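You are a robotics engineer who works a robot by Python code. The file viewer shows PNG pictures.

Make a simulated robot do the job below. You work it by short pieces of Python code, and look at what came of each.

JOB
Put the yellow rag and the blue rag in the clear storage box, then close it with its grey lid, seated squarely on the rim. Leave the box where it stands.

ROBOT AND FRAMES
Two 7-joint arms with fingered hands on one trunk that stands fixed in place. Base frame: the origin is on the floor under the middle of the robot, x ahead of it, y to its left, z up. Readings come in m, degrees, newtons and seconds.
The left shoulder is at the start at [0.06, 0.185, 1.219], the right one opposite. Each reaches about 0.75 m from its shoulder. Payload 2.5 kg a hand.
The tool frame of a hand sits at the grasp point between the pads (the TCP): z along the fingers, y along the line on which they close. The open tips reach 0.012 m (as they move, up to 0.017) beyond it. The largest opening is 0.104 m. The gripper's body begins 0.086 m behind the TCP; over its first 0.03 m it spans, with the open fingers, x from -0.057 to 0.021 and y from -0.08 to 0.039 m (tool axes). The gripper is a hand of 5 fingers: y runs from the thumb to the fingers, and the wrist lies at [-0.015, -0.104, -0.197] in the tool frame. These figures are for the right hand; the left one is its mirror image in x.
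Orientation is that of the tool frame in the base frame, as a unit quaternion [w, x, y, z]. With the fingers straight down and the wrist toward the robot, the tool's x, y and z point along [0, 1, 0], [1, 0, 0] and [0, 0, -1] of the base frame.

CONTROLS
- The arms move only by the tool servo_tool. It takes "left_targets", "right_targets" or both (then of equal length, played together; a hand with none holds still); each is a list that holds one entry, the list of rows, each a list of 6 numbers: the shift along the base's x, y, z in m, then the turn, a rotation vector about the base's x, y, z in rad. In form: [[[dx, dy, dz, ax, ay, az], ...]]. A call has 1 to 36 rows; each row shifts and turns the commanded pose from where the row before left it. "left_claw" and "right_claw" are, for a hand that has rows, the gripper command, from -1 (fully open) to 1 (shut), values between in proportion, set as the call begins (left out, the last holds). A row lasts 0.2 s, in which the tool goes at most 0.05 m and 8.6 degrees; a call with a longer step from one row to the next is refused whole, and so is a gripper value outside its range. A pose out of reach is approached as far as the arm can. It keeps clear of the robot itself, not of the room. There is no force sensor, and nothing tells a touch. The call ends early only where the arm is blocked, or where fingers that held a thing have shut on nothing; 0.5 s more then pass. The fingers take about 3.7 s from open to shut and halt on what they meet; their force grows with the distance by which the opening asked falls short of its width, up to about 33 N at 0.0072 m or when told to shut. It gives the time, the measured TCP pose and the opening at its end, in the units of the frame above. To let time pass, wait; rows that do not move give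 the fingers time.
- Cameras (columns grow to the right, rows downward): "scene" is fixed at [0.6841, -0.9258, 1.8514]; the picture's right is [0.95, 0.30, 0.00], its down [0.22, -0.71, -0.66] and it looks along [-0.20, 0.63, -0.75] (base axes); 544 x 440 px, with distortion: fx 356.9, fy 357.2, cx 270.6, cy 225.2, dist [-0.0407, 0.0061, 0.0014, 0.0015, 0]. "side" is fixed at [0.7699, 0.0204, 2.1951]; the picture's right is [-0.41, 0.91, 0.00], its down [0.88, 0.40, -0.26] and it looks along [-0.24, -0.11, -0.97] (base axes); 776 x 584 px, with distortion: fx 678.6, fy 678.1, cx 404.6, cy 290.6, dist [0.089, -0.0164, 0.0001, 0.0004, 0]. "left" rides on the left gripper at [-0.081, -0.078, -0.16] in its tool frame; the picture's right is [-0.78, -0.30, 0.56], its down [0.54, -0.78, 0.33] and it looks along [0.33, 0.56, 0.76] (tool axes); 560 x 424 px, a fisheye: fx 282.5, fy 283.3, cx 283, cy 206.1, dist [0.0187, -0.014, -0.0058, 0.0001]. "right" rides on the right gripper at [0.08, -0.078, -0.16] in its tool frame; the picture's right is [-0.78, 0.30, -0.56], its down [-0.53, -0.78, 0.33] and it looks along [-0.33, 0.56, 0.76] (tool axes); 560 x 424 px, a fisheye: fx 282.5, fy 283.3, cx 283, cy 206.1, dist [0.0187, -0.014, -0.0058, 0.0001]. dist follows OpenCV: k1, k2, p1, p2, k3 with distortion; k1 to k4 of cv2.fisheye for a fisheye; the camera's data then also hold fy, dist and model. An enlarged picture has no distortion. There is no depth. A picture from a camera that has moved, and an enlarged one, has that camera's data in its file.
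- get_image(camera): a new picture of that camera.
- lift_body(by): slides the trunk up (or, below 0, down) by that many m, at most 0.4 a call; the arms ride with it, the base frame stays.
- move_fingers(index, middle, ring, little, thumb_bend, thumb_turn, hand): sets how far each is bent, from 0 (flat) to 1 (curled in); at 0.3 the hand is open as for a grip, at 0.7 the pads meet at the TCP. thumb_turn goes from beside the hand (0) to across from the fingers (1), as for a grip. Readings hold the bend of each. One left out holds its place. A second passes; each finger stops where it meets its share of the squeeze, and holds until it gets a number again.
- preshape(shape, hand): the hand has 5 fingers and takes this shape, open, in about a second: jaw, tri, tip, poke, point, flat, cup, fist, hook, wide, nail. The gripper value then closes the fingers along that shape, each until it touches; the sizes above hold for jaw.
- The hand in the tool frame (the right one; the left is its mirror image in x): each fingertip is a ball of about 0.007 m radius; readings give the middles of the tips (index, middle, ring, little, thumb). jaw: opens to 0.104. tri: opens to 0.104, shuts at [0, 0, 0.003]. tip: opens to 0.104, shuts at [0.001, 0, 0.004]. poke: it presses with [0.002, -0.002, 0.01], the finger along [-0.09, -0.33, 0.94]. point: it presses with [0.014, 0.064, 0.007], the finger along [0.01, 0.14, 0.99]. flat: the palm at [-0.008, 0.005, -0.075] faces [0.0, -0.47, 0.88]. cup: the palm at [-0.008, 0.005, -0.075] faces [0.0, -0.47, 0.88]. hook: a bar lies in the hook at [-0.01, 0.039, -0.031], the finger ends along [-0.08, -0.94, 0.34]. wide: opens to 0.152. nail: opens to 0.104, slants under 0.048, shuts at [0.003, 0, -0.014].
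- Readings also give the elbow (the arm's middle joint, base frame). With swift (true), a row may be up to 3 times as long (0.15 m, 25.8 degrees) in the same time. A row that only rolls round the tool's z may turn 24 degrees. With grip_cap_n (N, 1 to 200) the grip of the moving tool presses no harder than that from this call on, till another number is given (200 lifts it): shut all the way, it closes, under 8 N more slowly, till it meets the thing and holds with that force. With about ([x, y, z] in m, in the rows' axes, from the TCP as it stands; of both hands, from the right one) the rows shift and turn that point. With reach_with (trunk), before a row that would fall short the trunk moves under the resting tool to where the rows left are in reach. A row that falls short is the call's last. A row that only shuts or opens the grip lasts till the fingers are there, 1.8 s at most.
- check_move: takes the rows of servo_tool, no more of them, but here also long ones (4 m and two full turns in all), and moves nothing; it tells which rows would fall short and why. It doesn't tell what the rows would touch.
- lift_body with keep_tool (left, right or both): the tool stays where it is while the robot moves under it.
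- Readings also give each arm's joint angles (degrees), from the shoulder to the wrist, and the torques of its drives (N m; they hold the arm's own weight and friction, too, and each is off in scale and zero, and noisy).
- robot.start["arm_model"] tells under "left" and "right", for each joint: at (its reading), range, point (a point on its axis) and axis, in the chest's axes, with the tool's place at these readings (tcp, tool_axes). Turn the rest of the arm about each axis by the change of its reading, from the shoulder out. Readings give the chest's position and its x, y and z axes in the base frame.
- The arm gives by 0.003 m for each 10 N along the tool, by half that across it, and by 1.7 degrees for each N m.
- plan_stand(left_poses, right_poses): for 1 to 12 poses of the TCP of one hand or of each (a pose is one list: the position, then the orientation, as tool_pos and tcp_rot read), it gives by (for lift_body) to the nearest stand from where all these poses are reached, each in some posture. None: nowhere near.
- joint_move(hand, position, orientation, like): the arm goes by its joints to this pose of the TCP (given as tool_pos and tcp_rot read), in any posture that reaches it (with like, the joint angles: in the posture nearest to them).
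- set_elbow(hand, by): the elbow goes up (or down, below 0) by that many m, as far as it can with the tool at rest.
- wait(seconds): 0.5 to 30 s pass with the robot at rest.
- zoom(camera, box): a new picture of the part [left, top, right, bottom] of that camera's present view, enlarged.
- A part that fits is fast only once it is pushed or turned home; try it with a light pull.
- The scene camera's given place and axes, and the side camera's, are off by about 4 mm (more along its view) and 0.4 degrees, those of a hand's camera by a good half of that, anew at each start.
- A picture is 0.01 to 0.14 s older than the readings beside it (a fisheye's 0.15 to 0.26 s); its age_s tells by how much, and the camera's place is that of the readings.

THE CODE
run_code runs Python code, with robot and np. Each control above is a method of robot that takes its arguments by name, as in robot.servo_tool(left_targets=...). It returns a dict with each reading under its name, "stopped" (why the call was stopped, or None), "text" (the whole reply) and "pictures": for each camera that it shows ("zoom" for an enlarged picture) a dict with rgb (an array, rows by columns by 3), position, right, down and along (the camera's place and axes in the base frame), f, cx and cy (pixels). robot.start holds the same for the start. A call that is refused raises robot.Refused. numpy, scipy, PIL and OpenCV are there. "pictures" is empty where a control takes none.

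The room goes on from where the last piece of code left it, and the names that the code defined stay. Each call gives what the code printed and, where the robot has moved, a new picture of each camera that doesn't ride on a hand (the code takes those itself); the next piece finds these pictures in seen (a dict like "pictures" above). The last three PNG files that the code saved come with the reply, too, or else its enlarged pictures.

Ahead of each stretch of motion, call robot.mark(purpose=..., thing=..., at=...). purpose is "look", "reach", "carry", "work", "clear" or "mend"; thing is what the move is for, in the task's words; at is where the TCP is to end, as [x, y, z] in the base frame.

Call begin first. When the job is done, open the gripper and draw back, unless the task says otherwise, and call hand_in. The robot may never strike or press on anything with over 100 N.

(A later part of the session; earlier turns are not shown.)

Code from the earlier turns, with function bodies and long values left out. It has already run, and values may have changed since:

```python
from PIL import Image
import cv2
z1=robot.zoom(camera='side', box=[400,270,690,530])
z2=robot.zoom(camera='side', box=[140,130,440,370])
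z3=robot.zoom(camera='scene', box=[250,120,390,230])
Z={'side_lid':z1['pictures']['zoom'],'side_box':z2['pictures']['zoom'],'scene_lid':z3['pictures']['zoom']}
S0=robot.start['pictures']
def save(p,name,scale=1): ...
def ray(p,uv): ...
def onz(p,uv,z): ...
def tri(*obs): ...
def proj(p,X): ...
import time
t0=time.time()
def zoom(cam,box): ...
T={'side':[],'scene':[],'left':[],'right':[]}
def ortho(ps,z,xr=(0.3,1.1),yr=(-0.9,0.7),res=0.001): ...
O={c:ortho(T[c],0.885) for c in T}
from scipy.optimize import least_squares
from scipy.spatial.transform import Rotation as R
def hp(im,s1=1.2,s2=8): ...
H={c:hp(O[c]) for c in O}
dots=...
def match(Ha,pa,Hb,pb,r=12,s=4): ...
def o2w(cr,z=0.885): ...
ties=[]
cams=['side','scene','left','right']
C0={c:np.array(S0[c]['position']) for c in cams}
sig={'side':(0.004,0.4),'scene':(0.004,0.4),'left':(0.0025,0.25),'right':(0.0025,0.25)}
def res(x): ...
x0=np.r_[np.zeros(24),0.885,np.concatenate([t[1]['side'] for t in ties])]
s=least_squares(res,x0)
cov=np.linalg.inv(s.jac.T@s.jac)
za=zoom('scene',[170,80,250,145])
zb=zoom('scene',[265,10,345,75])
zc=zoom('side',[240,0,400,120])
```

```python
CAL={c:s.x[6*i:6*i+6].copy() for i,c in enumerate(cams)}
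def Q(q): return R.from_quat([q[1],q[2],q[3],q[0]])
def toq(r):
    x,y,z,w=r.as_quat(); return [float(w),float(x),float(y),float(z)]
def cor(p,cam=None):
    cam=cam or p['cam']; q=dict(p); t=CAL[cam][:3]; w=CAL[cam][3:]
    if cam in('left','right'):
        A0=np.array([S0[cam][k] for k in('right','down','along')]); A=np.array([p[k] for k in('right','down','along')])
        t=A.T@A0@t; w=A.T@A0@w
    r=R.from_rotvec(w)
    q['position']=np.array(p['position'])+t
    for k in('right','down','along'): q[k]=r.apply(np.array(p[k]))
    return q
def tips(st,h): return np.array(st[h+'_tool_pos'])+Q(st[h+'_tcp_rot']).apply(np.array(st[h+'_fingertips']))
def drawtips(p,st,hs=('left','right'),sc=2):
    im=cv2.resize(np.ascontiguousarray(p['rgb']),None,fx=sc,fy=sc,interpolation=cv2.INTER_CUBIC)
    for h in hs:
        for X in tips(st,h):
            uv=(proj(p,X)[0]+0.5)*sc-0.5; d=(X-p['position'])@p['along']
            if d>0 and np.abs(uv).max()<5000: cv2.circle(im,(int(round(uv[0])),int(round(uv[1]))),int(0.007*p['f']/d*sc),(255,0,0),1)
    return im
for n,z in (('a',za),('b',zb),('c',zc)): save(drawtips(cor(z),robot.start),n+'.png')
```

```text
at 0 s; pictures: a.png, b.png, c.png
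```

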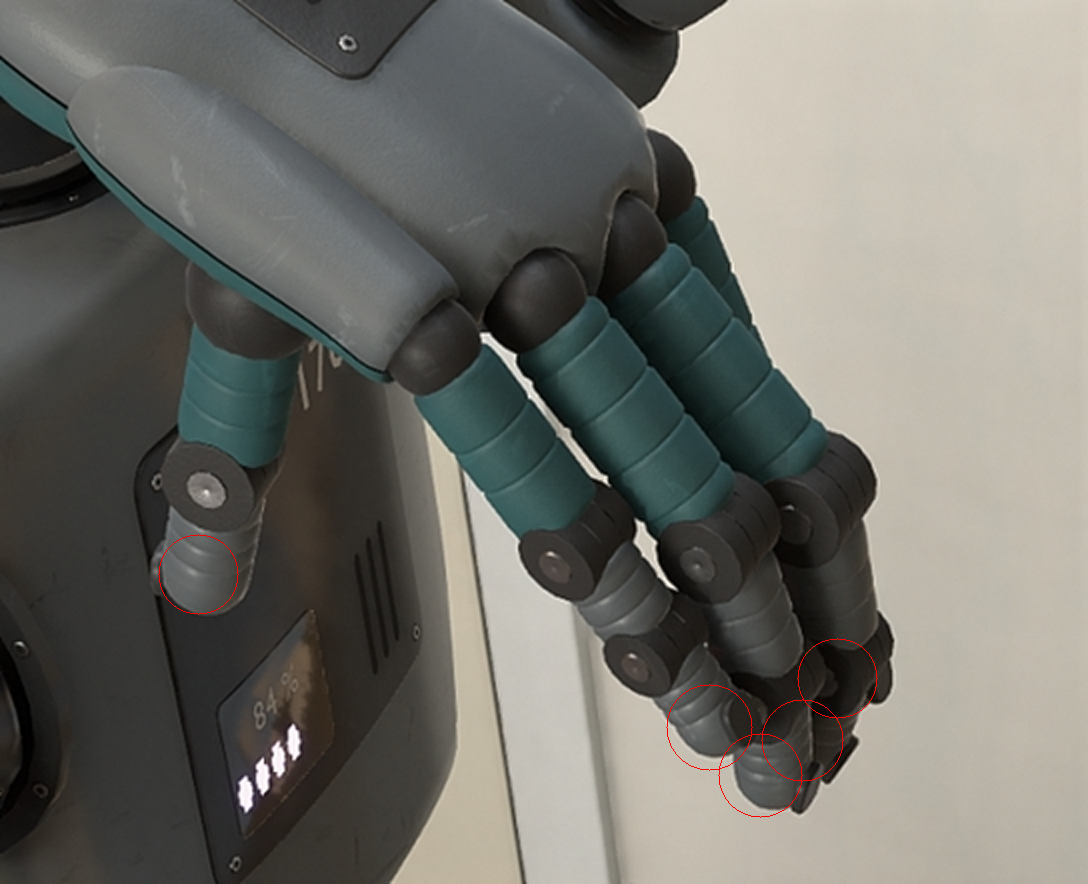

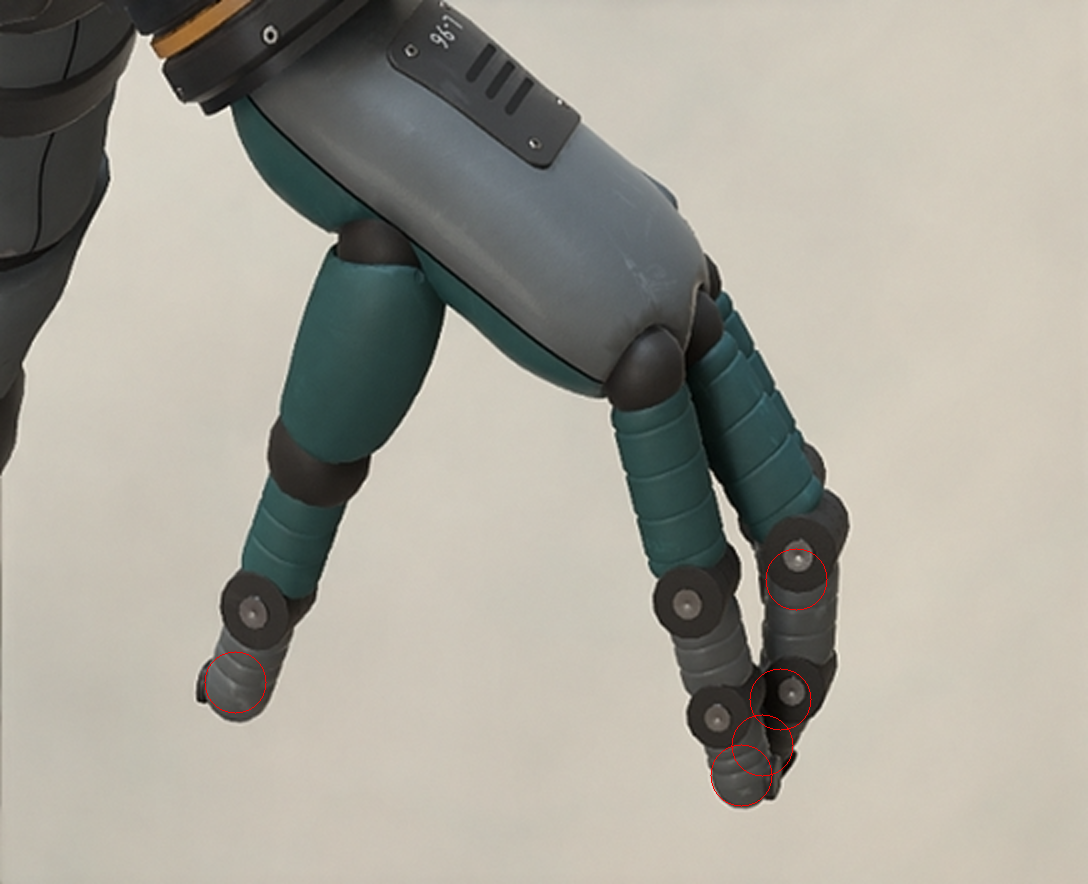

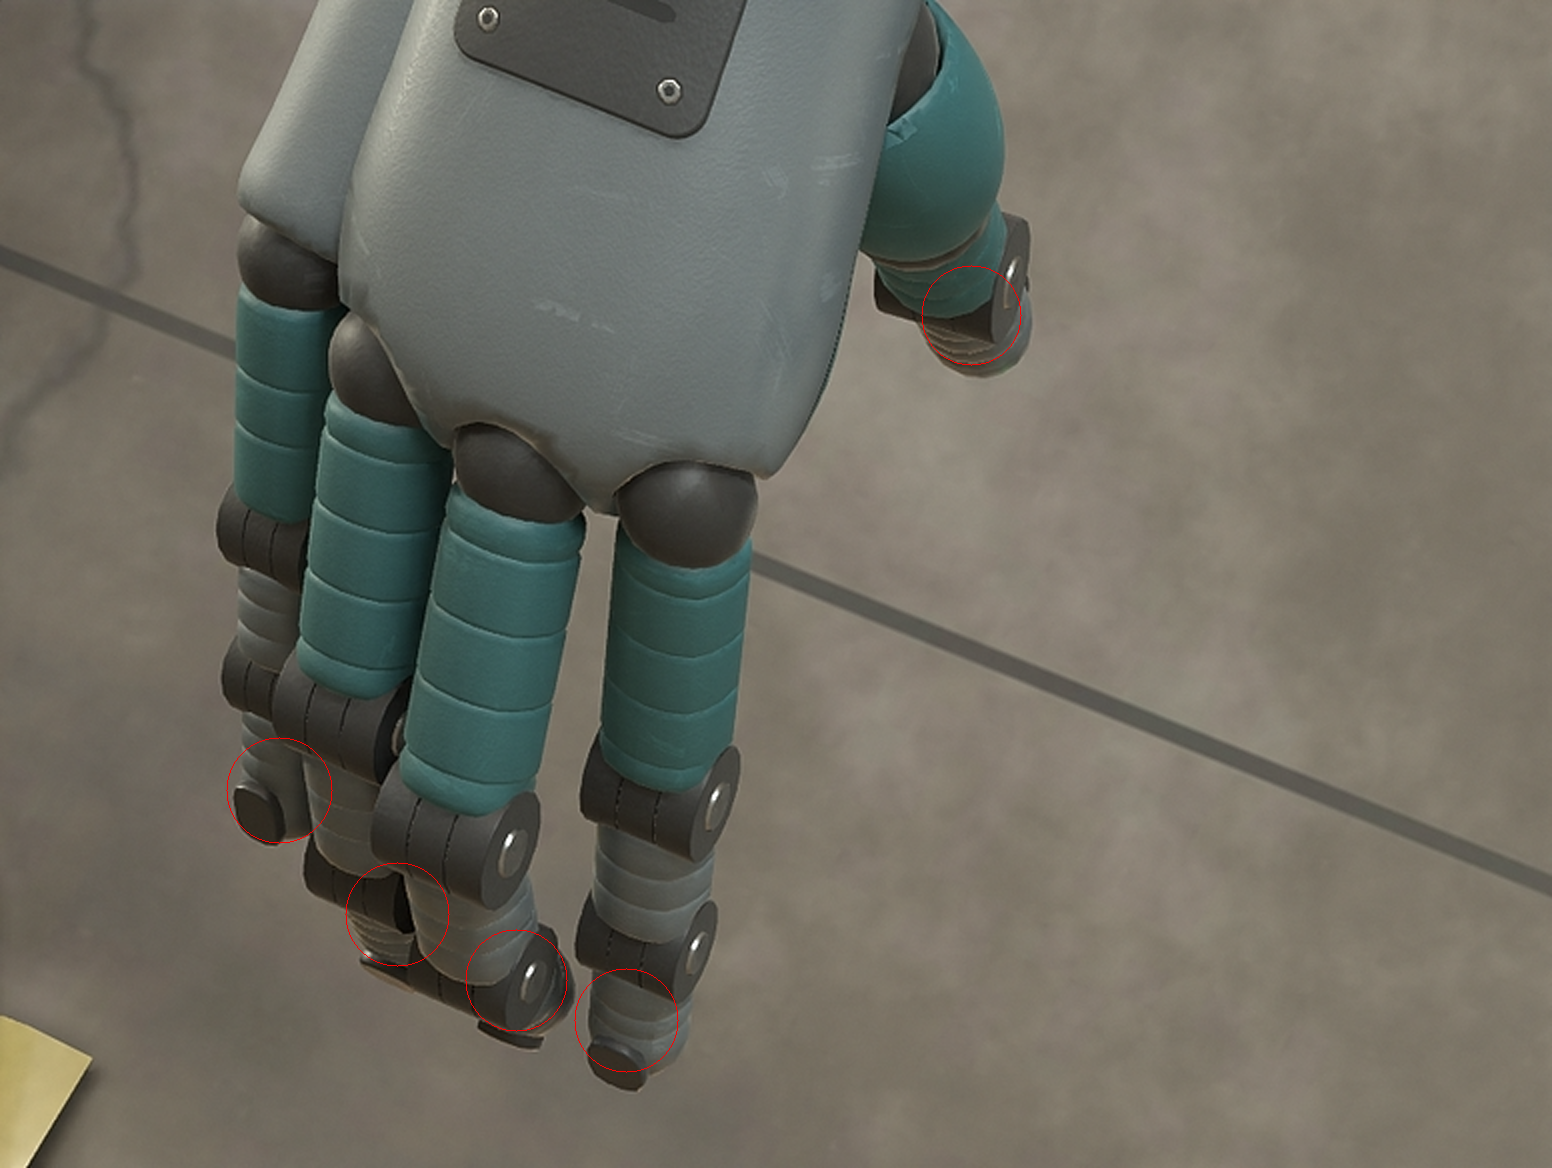

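```python
tl=tips(robot.start,'left');tr=tips(robot.start,'right')
def h2(u,v): return ((u+.5)/2-.5,(v+.5)/2-.5)
known=[('scene',ray(za,h2(206,570))[1],tr[4]),('scene',ray(za,h2(772,773))[1],tr[2]),('scene',ray(za,h2(716,722))[1],tr[3]),
('scene',ray(zb,h2(240,686))[1],tl[4]),('scene',ray(zb,h2(743,777))[1],tl[0]),
('side',ray(zc,h2(977,321))[1],tr[4]),('side',ray(zc,h2(638,1026))[1],tr[0]),('side',ray(zc,h2(284,795))[1],tr[3])]
def res2(x):
    r=list(res(x))
    for c,d,X in known:
        i=cams.index(c);d=R.from_rotvec(x[6*i+3:6*i+6]).apply(d);v=X-C0[c]-x[6*i:6*i+3]; r+=list((v-d*(v@d))/0.0009)
    return np.array(r)
s=least_squares(res2,s.x);cov=np.linalg.inv(s.jac.T@s.jac)
for i,c in enumerate(cams): print(c,s.x[6*i:6*i+3],np.degrees(s.x[6*i+3:6*i+6]))
print('z',s.x[24],np.sqrt(cov[24,24]),s.cost,len(s.fun))
CAL={c:s.x[6*i:6*i+6].copy() for i,c in enumerate(cams)}
DOTS={t[0]:s.x[25+3*j:28+3*j].copy() for j,t in enumerate(ties)}
ZT=s.x[24]
z5=zoom('scene',[305,185,360,225]); z6=zoom('right',[20,150,110,215]); z7=zoom('left',[470,190,560,280])
save(z5,'a.png',2);save(z6,'b.png',2);save(z7,'c.png',2)
```

```text
side [-0.0006  0.0024 -0.005 ] [0.0469 0.2739 0.3067]
scene [ 0.001  -0.0053  0.0051] [-0.0157 -0.3727 -0.1139]
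left [ 0.0001 -0.0017 -0.0015] [ 0.0119  0.0254 -0.0667]
right [-0.0015  0.0002  0.0035] [ 0.171  -0.1708 -0.0066]
z 0.8825741901014664 0.0016841849438040707 14.977990613448286 240
at 0 s; pictures: a.png, b.png, c.png
```

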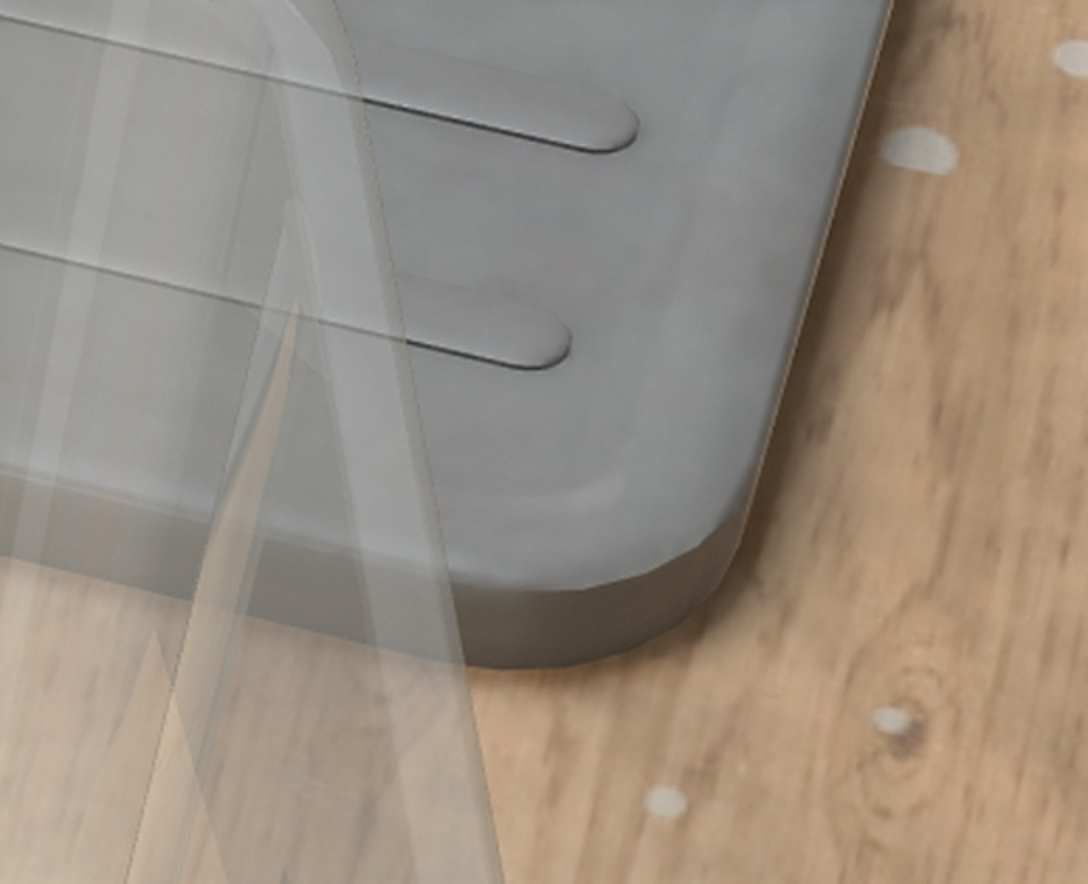

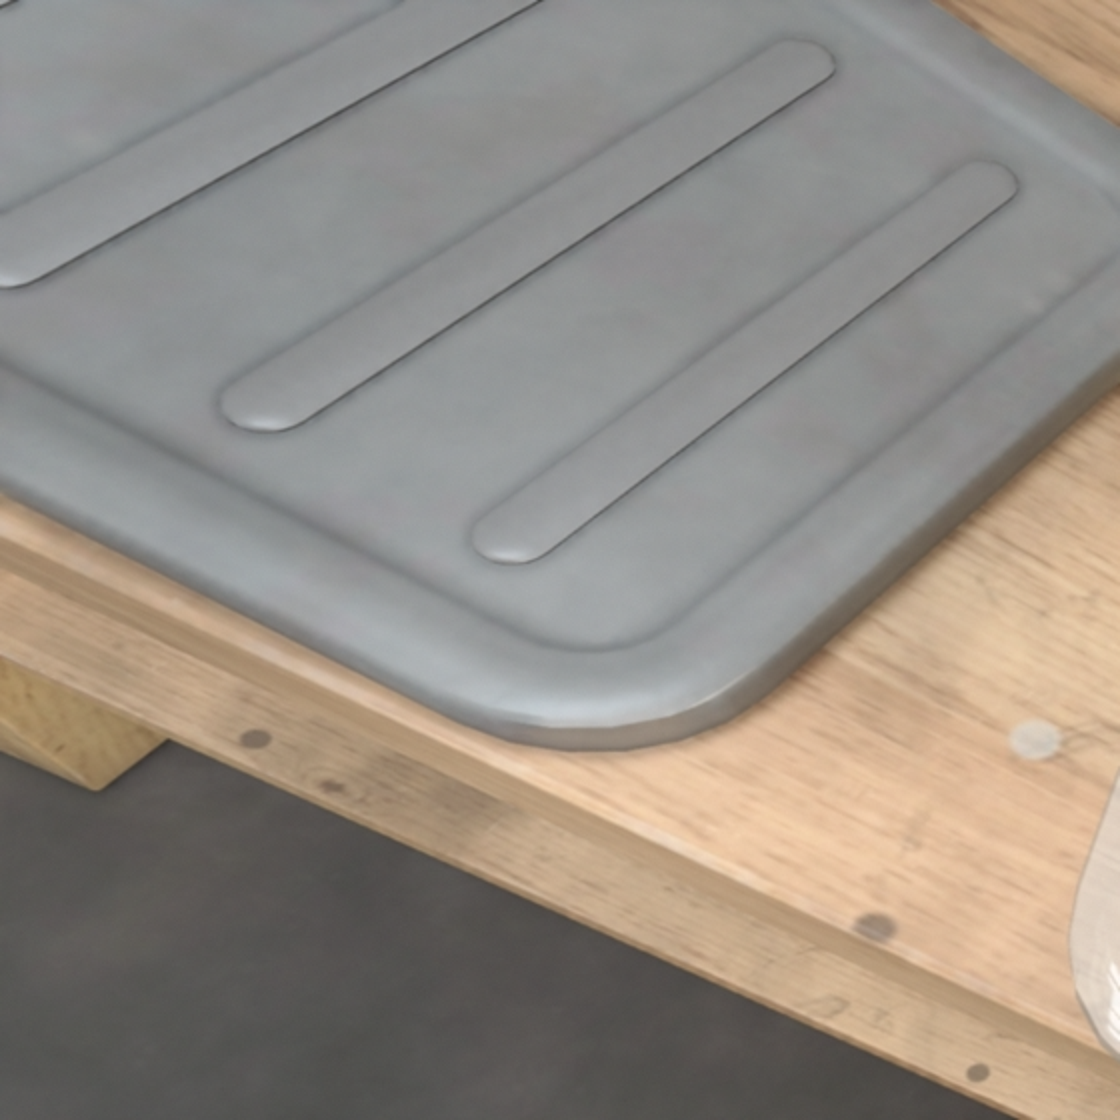

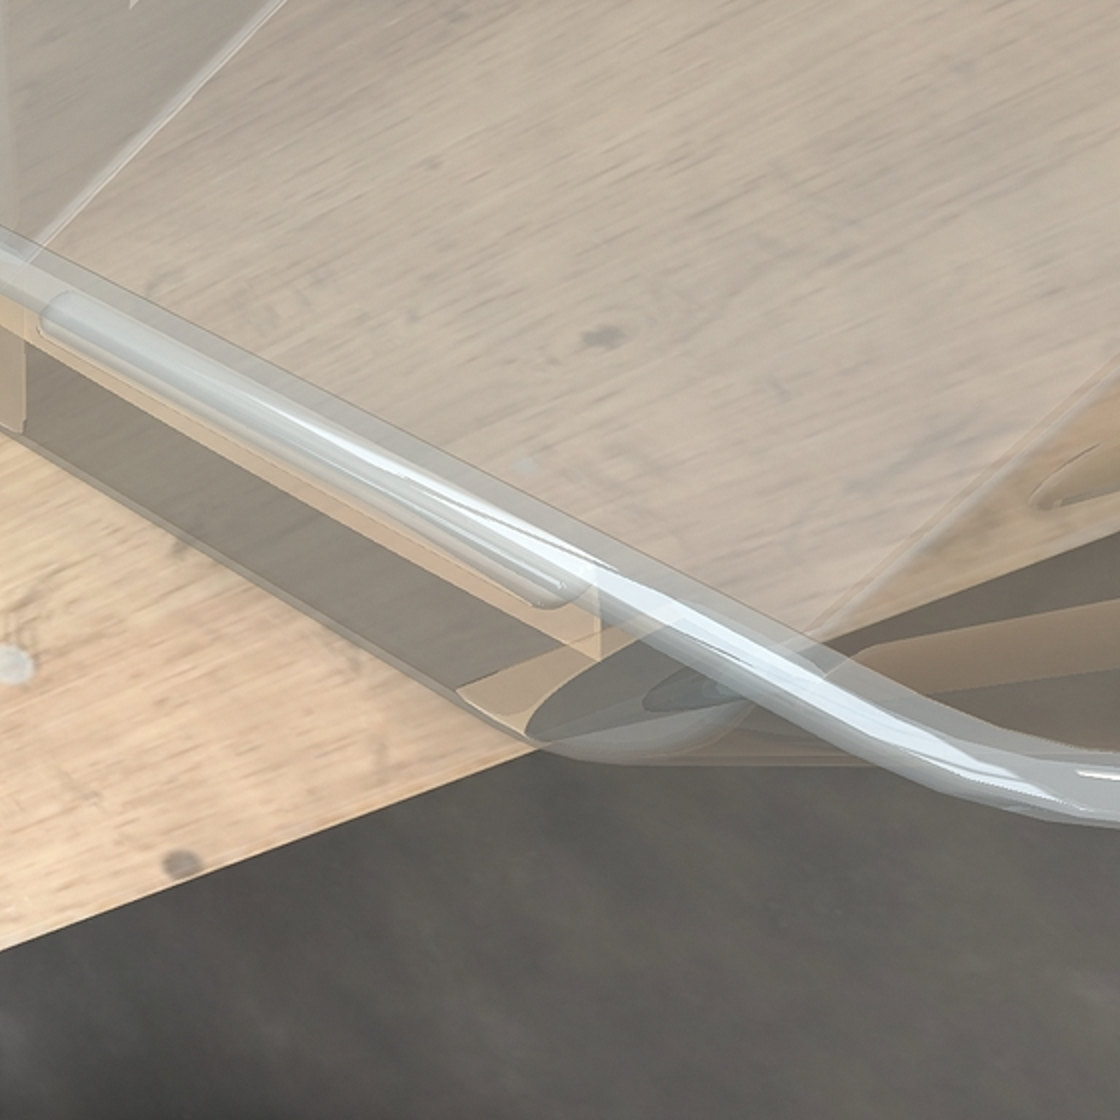

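```python
for k,c in (('side_lid','side'),('side_box','side'),('scene_lid','scene'),('scene_box','scene')): Z[k]['cam']=c
Z['right_box']=zoom('right',[100,100,320,300]);Z['left_box']=zoom('left',[430,30,560,280])
Z['right_lid']=zoom('right',[0,55,130,210]);Z['left_lid']=zoom('left',[270,195,460,380])
zr=1.13
ims=[ortho([cor(Z[k])],zr,xr=(0.26,0.72),yr=(-0.56,-0.02),res=0.0006) for k in('side_box','scene_box','right_box','left_box')]
save(np.vstack([np.hstack(ims[:2]),np.hstack(ims[2:])]),'a.png')
ims=[ortho([cor(Z[k])],0.902,xr=(0.35,0.72),yr=(-0.03,0.43),res=0.0005) for k in('side_lid','scene_lid','right_lid','left_lid')]
save(np.vstack([np.hstack(ims[:2]),np.hstack(ims[2:])]),'b.png')
print(ims[0].shape)
```

```text
(740, 920, 3)
at 0 s; pictures: a.png, b.png
```

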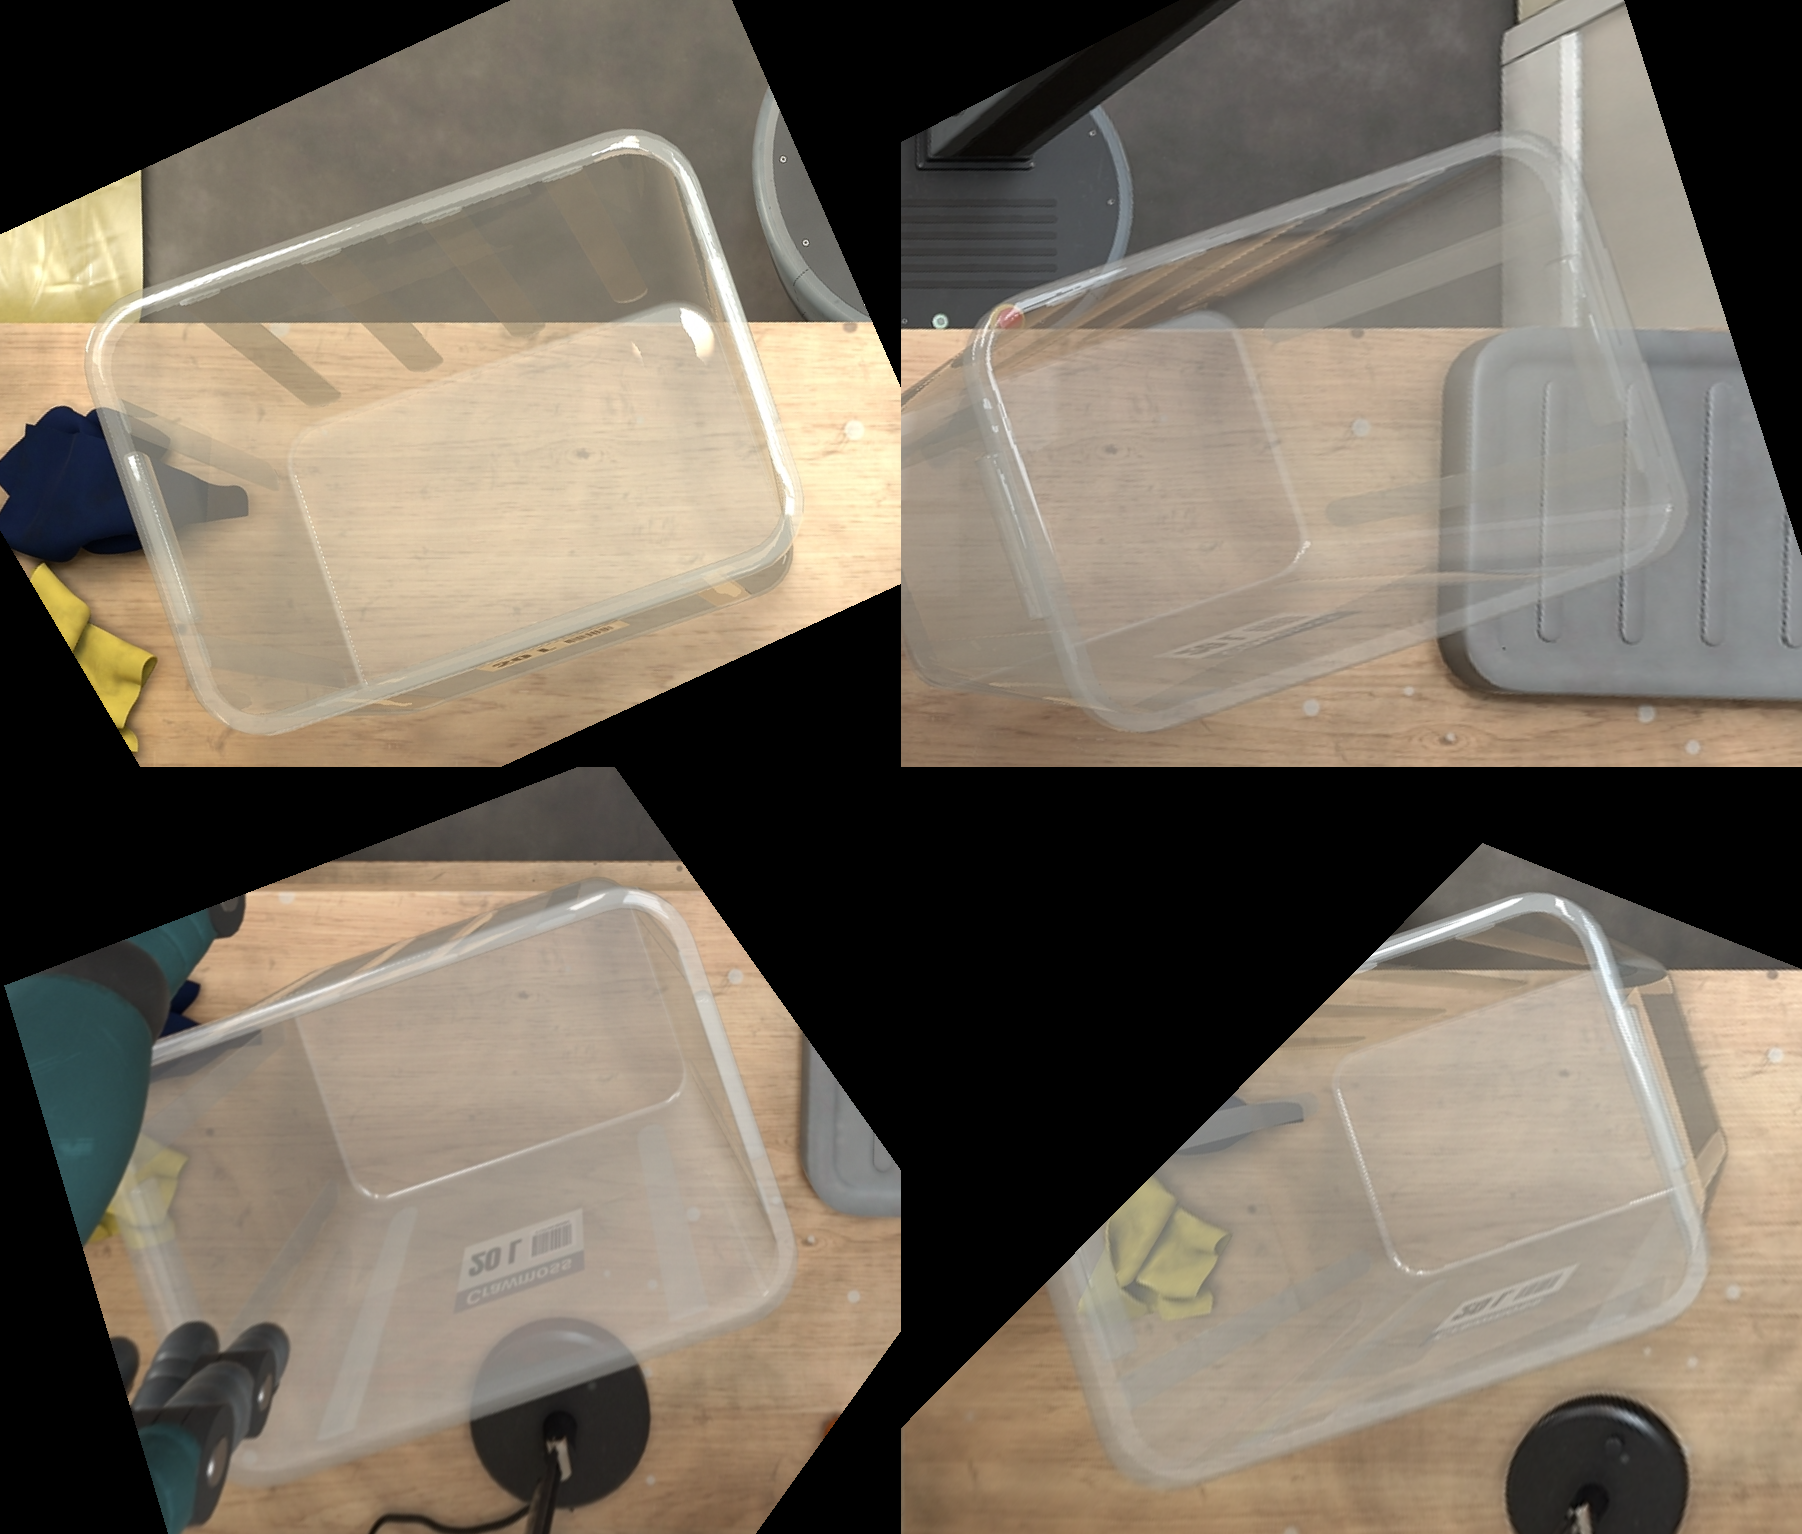

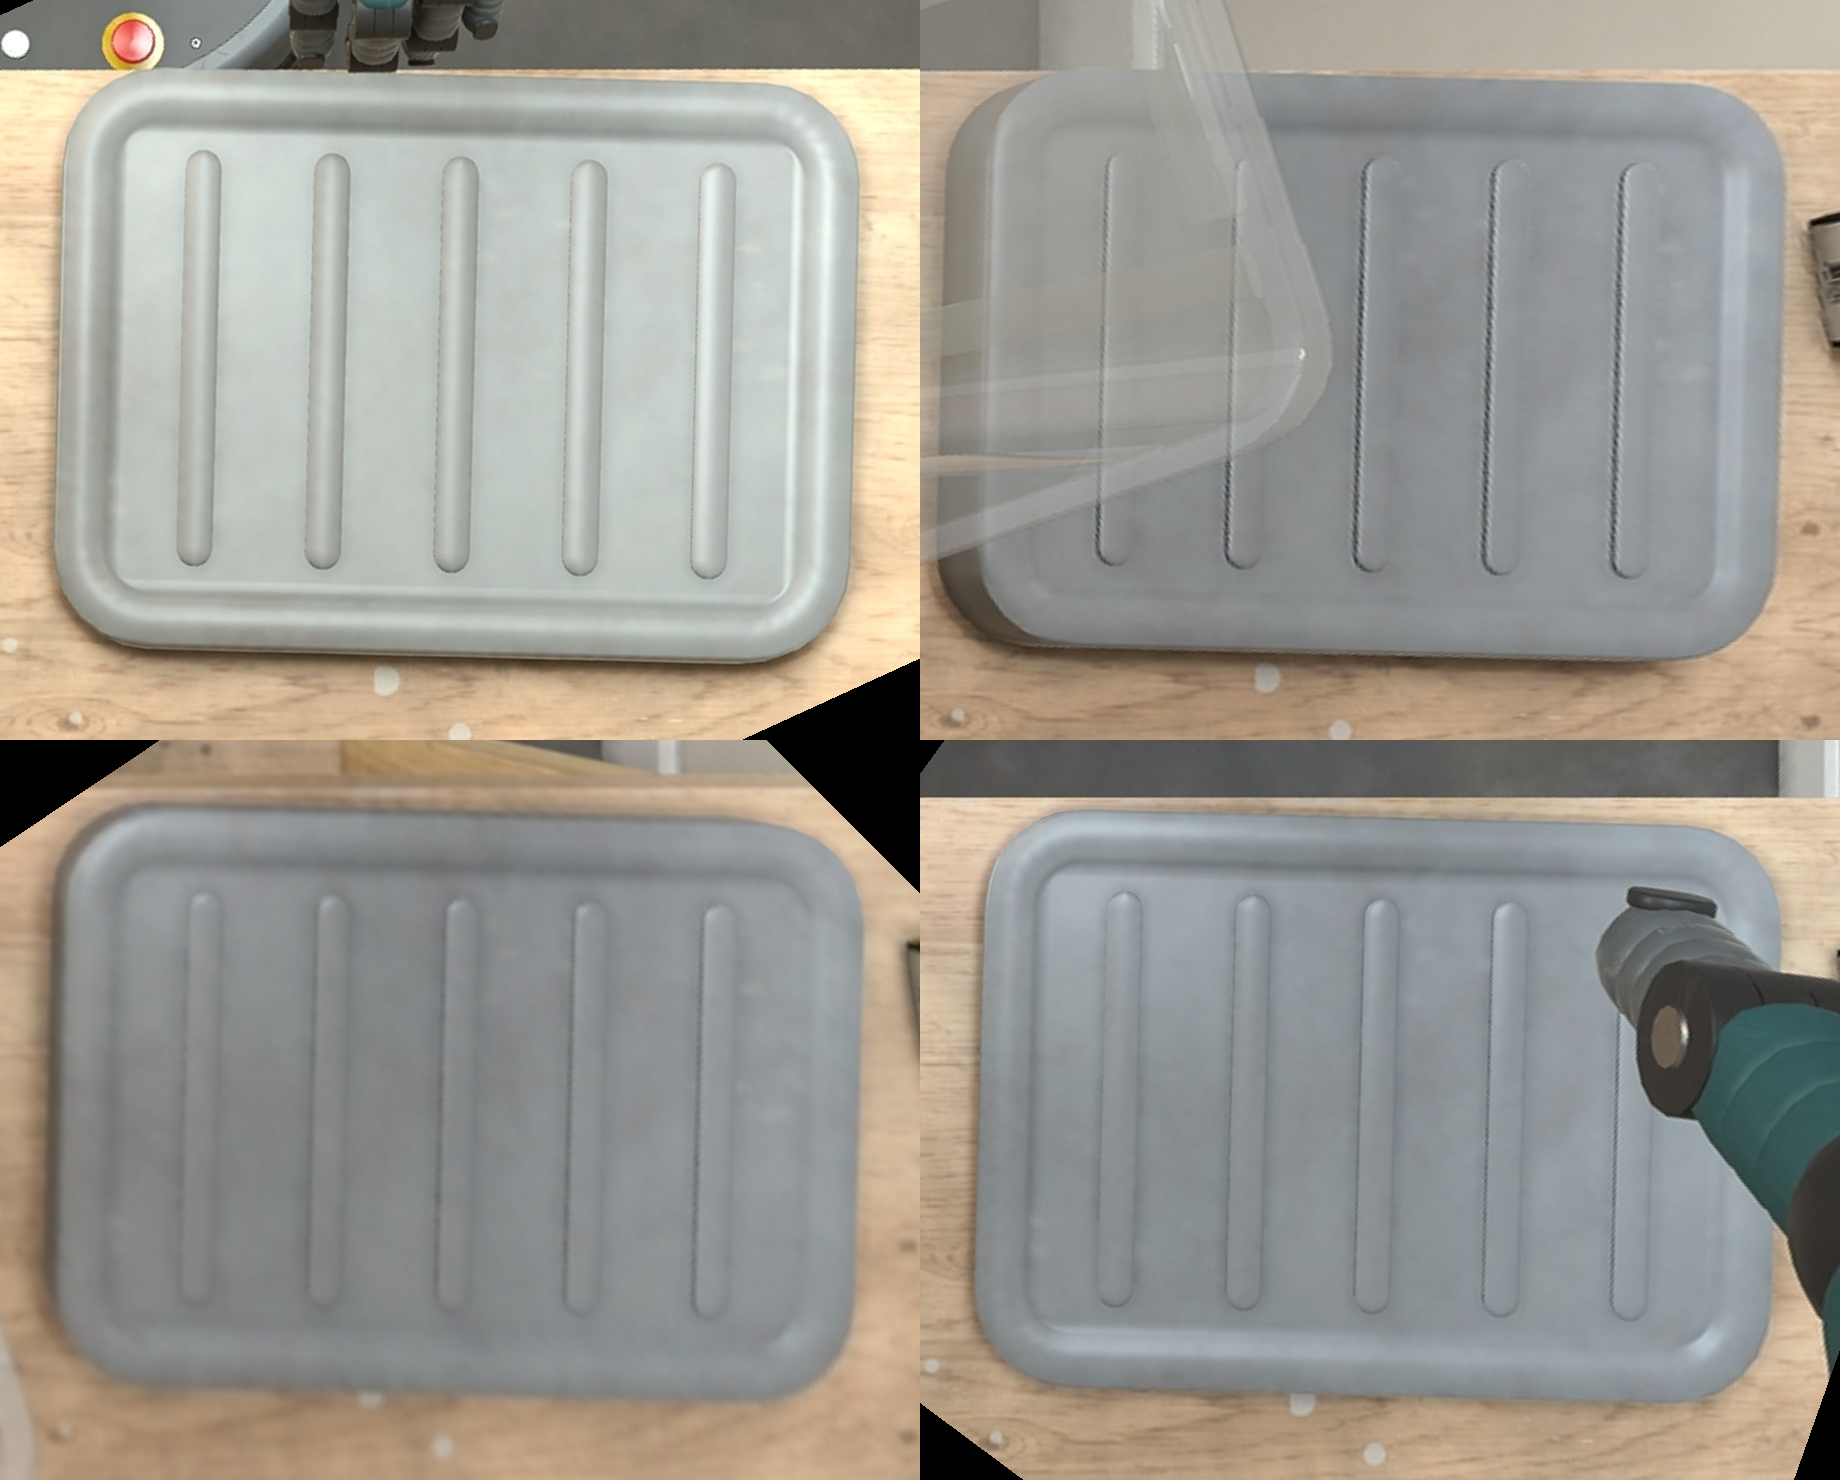

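```python
def frame(yaw):
    a=np.radians(yaw); return np.array([np.cos(a),np.sin(a),0]),np.array([-np.sin(a),np.cos(a),0])
def orthoF(p,c,yaw,hx=0.18,hy=0.235,res=0.0005,Rm3=None):
    ex,ey=frame(yaw)
    if Rm3 is not None: ex,ey=Rm3[:,0],Rm3[:,1]
    a=np.arange(-round(hx/res),round(hx/res)+1)*res;b=np.arange(-round(hy/res),round(hy/res)+1)*res
    B,A=np.meshgrid(b,a);P=np.array(c)+A.reshape(-1,1)*ex+B.reshape(-1,1)*ey
    Xc=(P-p['position'])@np.array([p['right'],p['down'],p['along']]).T
    uv=proj(p,P) if p.get('model') else np.c_[Xc[:,0]/Xc[:,2]*p['f']+p['cx'],Xc[:,1]/Xc[:,2]*p['f']+p['cy']]
    return cv2.remap(np.ascontiguousarray(p['rgb']),uv[:,0].reshape(A.shape).astype(np.float32),uv[:,1].reshape(A.shape).astype(np.float32),cv2.INTER_CUBIC)
def rrect(a,b,r,n=8):
    pts=[]
    for sx,sy,a0 in((1,1,0),(-1,1,90),(-1,-1,180),(1,-1,270)):
        for t in np.radians(np.linspace(a0,a0+90,n)): pts.append([sx*(a-r)+r*np.cos(t),sy*(b-r)+r*np.sin(t)])
    return np.array(pts)
def dens(P,step):
    out=[]
    for i in range(len(P)):
        a,b=P[i],P[(i+1)%len(P)];n=max(1,int(np.linalg.norm(b-a)/step))
        out+=[a+(b-a)*k/n for k in range(n)]
    return np.array(out)
def ov(im,a,b,r,res=0.0005,col=(255,0,0)):
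    im=im.copy();h,w=im.shape[:2]
    for x,y in dens(rrect(a,b,r),0.012): cv2.circle(im,(int(round(w//2+y/res)),int(round(h//2+x/res))),1,col,-1)
    return im
BC=np.array([0.5175,-0.2955,1.122]);BY=18.3
ims=[ov(orthoF(cor(Z[k]),BC,BY),0.1405,0.1955,0.04) for k in('side_box','scene_box','right_box','left_box')]
save(np.vstack([np.hstack(ims[:2]),np.hstack(ims[2:])]),'a.png'); print(ims[0].shape)
```

```text
(721, 941, 3)
at 0 s; pictures: a.png
```

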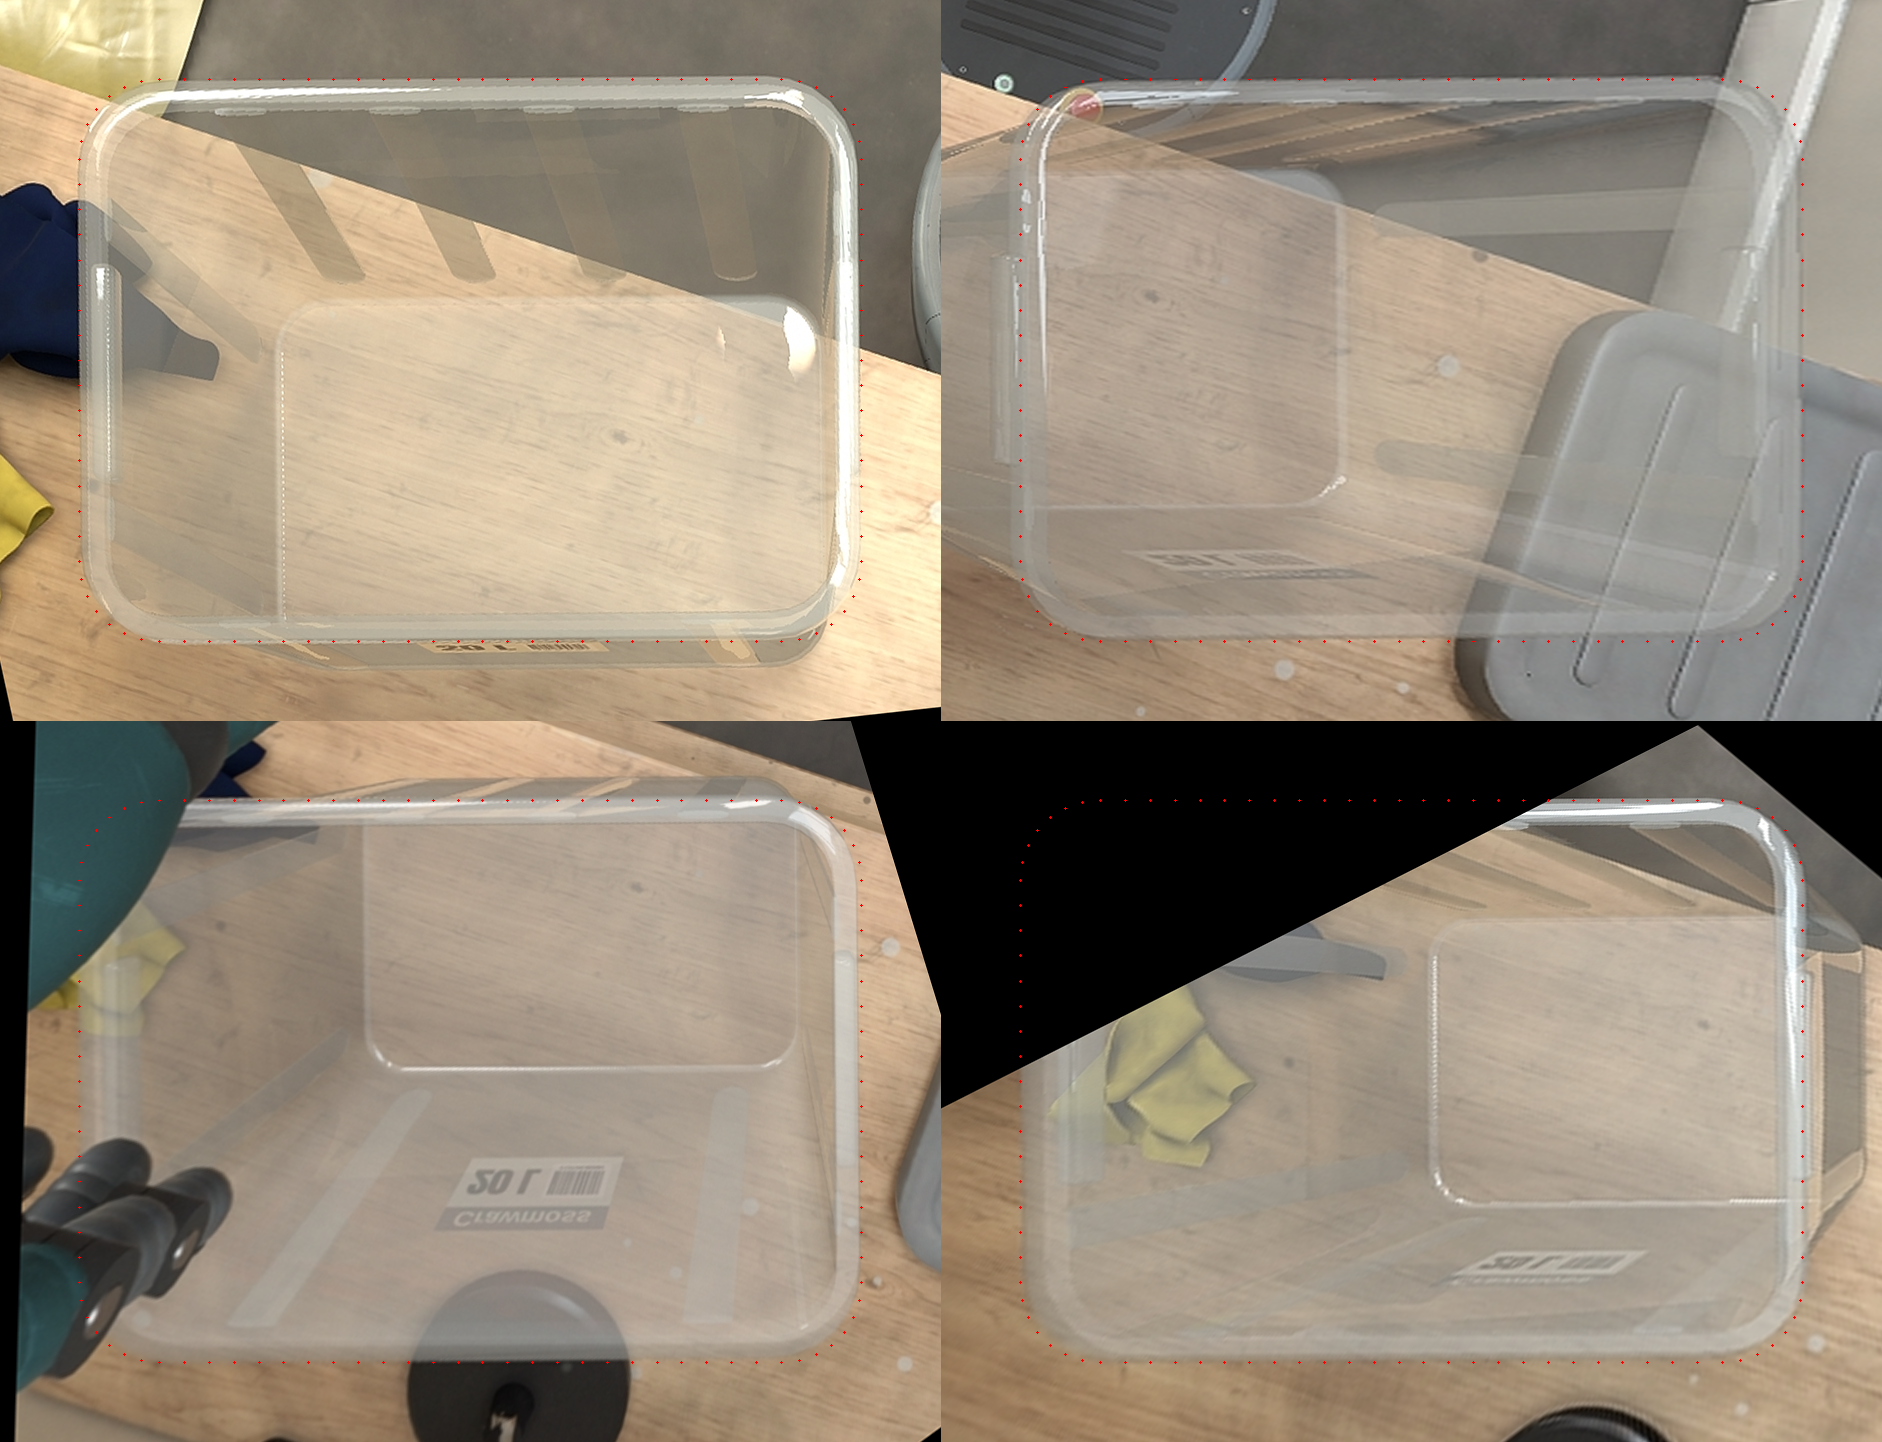

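```python
BC=np.array([0.5168,-0.2965,1.123]);BY=18.6
Z['side_rag']=zoom('side',[60,175,240,320]);Z['scene_rag']=zoom('scene',[200,320,325,430])
ims=[ortho([cor(Z[k])],ZT+0.008,xr=(0.40,0.75),yr=(-0.76,-0.45),res=0.0004) for k in('side_rag','scene_rag')]
for im in ims:
    for x in np.arange(0.40,0.751,0.05):
        r=int((x-0.40)/0.0004);cv2.line(im,(0,r),(15,r),(255,0,0));cv2.putText(im,'%.2f'%x,(18,r+5),0,0.45,(255,0,0))
    for y in np.arange(-0.75,-0.449,0.05):
        c=int((y+0.76)/0.0004);cv2.line(im,(c,0),(c,15),(255,0,0));cv2.putText(im,'%.2f'%y,(c-20,30),0,0.45,(255,0,0))
save(np.hstack(ims),'a.png')
g=(255*(Z['scene_rag']['rgb']/255.)**0.6).astype(np.uint8);save(g,'b.png',2)
AM=robot.start['arm_model']
def fk(h,q,chest=np.array([0.0039,-0.0016,1.2189])):
    m=AM[h];Rm=np.eye(3);t=np.zeros(3);pts=[];axs=[]
    for i in range(7):
        p=np.array(m['point'][i]);a=np.array(m['axis'][i]);a=a/np.linalg.norm(a)
        pts.append(Rm@p+t+chest);axs.append(Rm@a)
        Ri=R.from_rotvec(a*np.radians(q[i]-m['at'][i])).as_matrix()
        t=t+Rm@(p-Ri@p);Rm=Rm@Ri
    return np.array(pts),np.array(axs),Rm@np.array(m['tcp'])+t+chest,Rm@np.array(m['tool_axes']).T
for e in (2,10,20,30,40,60,80):
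    q=list(AM['right']['at']);q[3]=e;P,A,t,Rm=fk('right',q);print(e,np.linalg.norm(P[5]-P[1]))
P,A,t,Rm=fk('right',[0]*7);print(P,A,t,Rm,Rm.T@(P[5]-t),Rm.T@A[6])
R0=R.from_matrix(np.array([[0,1,0],[1,0,0],[0,0,-1.]]).T)
def ori(yaw=0,pitch=0,roll=0):
    # pitch>0: fingers point forward; roll about the forward axis
    return R.from_euler('z',yaw,degrees=True)*R.from_euler('x',roll,degrees=True)*R.from_euler('y',-pitch,degrees=True)*R0
for pos in ([0.5,-0.62,0.893],[0.58,-0.655,0.893],[0.6,-0.65,0.893],[0.64,-0.645,0.893]):
    for pit in (0,15,30,45):
        r=robot.plan_stand(right_poses=[pos+toq(ori(-40,pit))]);print(pos,pit,r['text'][:200])
```

```text
2 0.5255598418622198
10 0.5264353782051558
20 0.5239267466083631
30 0.5174340125773416
40 0.5070067160608606
60 0.4746961843833618
80 0.4279801732280358
[[ 0.0604 -0.1251  1.2192]
 [ 0.0604 -0.1853  1.2192]
 [ 0.0606 -0.1854  1.1382]
 [ 0.0812 -0.1856  0.9493]
 [ 0.0614 -0.1858  0.8677]
 [ 0.0619 -0.186   0.6943]
 [ 0.062  -0.186   0.6393]] [[ 0.     -1.      0.0011]
 [-1.      0.     -0.0028]
 [ 0.0028 -0.0011 -1.    ]
 [ 0.     -1.      0.0011]
 [ 0.0028 -0.0011 -1.    ]
 [ 0.0001 -1.      0.001 ]
 [ 0.0028 -0.001  -1.    ]] [ 0.0271 -0.1712  0.4738] [[-0.0002  0.8004 -0.5996]
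 [ 1.     -0.0005 -0.0009]
 [-0.001  -0.5996 -0.8004]] [-0.015  -0.1044 -0.1973] [-0.      0.6018  0.7986]
[0.5, -0.62, 0.893] 0 by: None
[0.5, -0.62, 0.893] 15 by: -0.1
[0.5, -0.62, 0.893] 30 by: -0.2
[0.5, -0.62, 0.893] 45 by: -0.2
[0.58, -0.655, 0.893] 0 by: None
[0.58, -0.655, 0.893] 15 by: None
[0.58, -0.655, 0.893] 30 by: None
[0.58, -0.655, 0.893] 45 by: -0.2
[0.6, -0.65, 0.893] 0 by: None
[0.6, -0.65, 0.893] 15 by: None
[0.6, -0.65, 0.893] 30 by: None
[0.6, -0.65, 0.893] 45 by: None
[0.64, -0.645, 0.893] 0 by: None
[0.64, -0.645, 0.893] 15 by: None
[0.64, -0.645, 0.893] 30 by: None
[0.64, -0.645, 0.893] 45 by: None
at 0 s; pictures: scene, side, a.png, b.png
```

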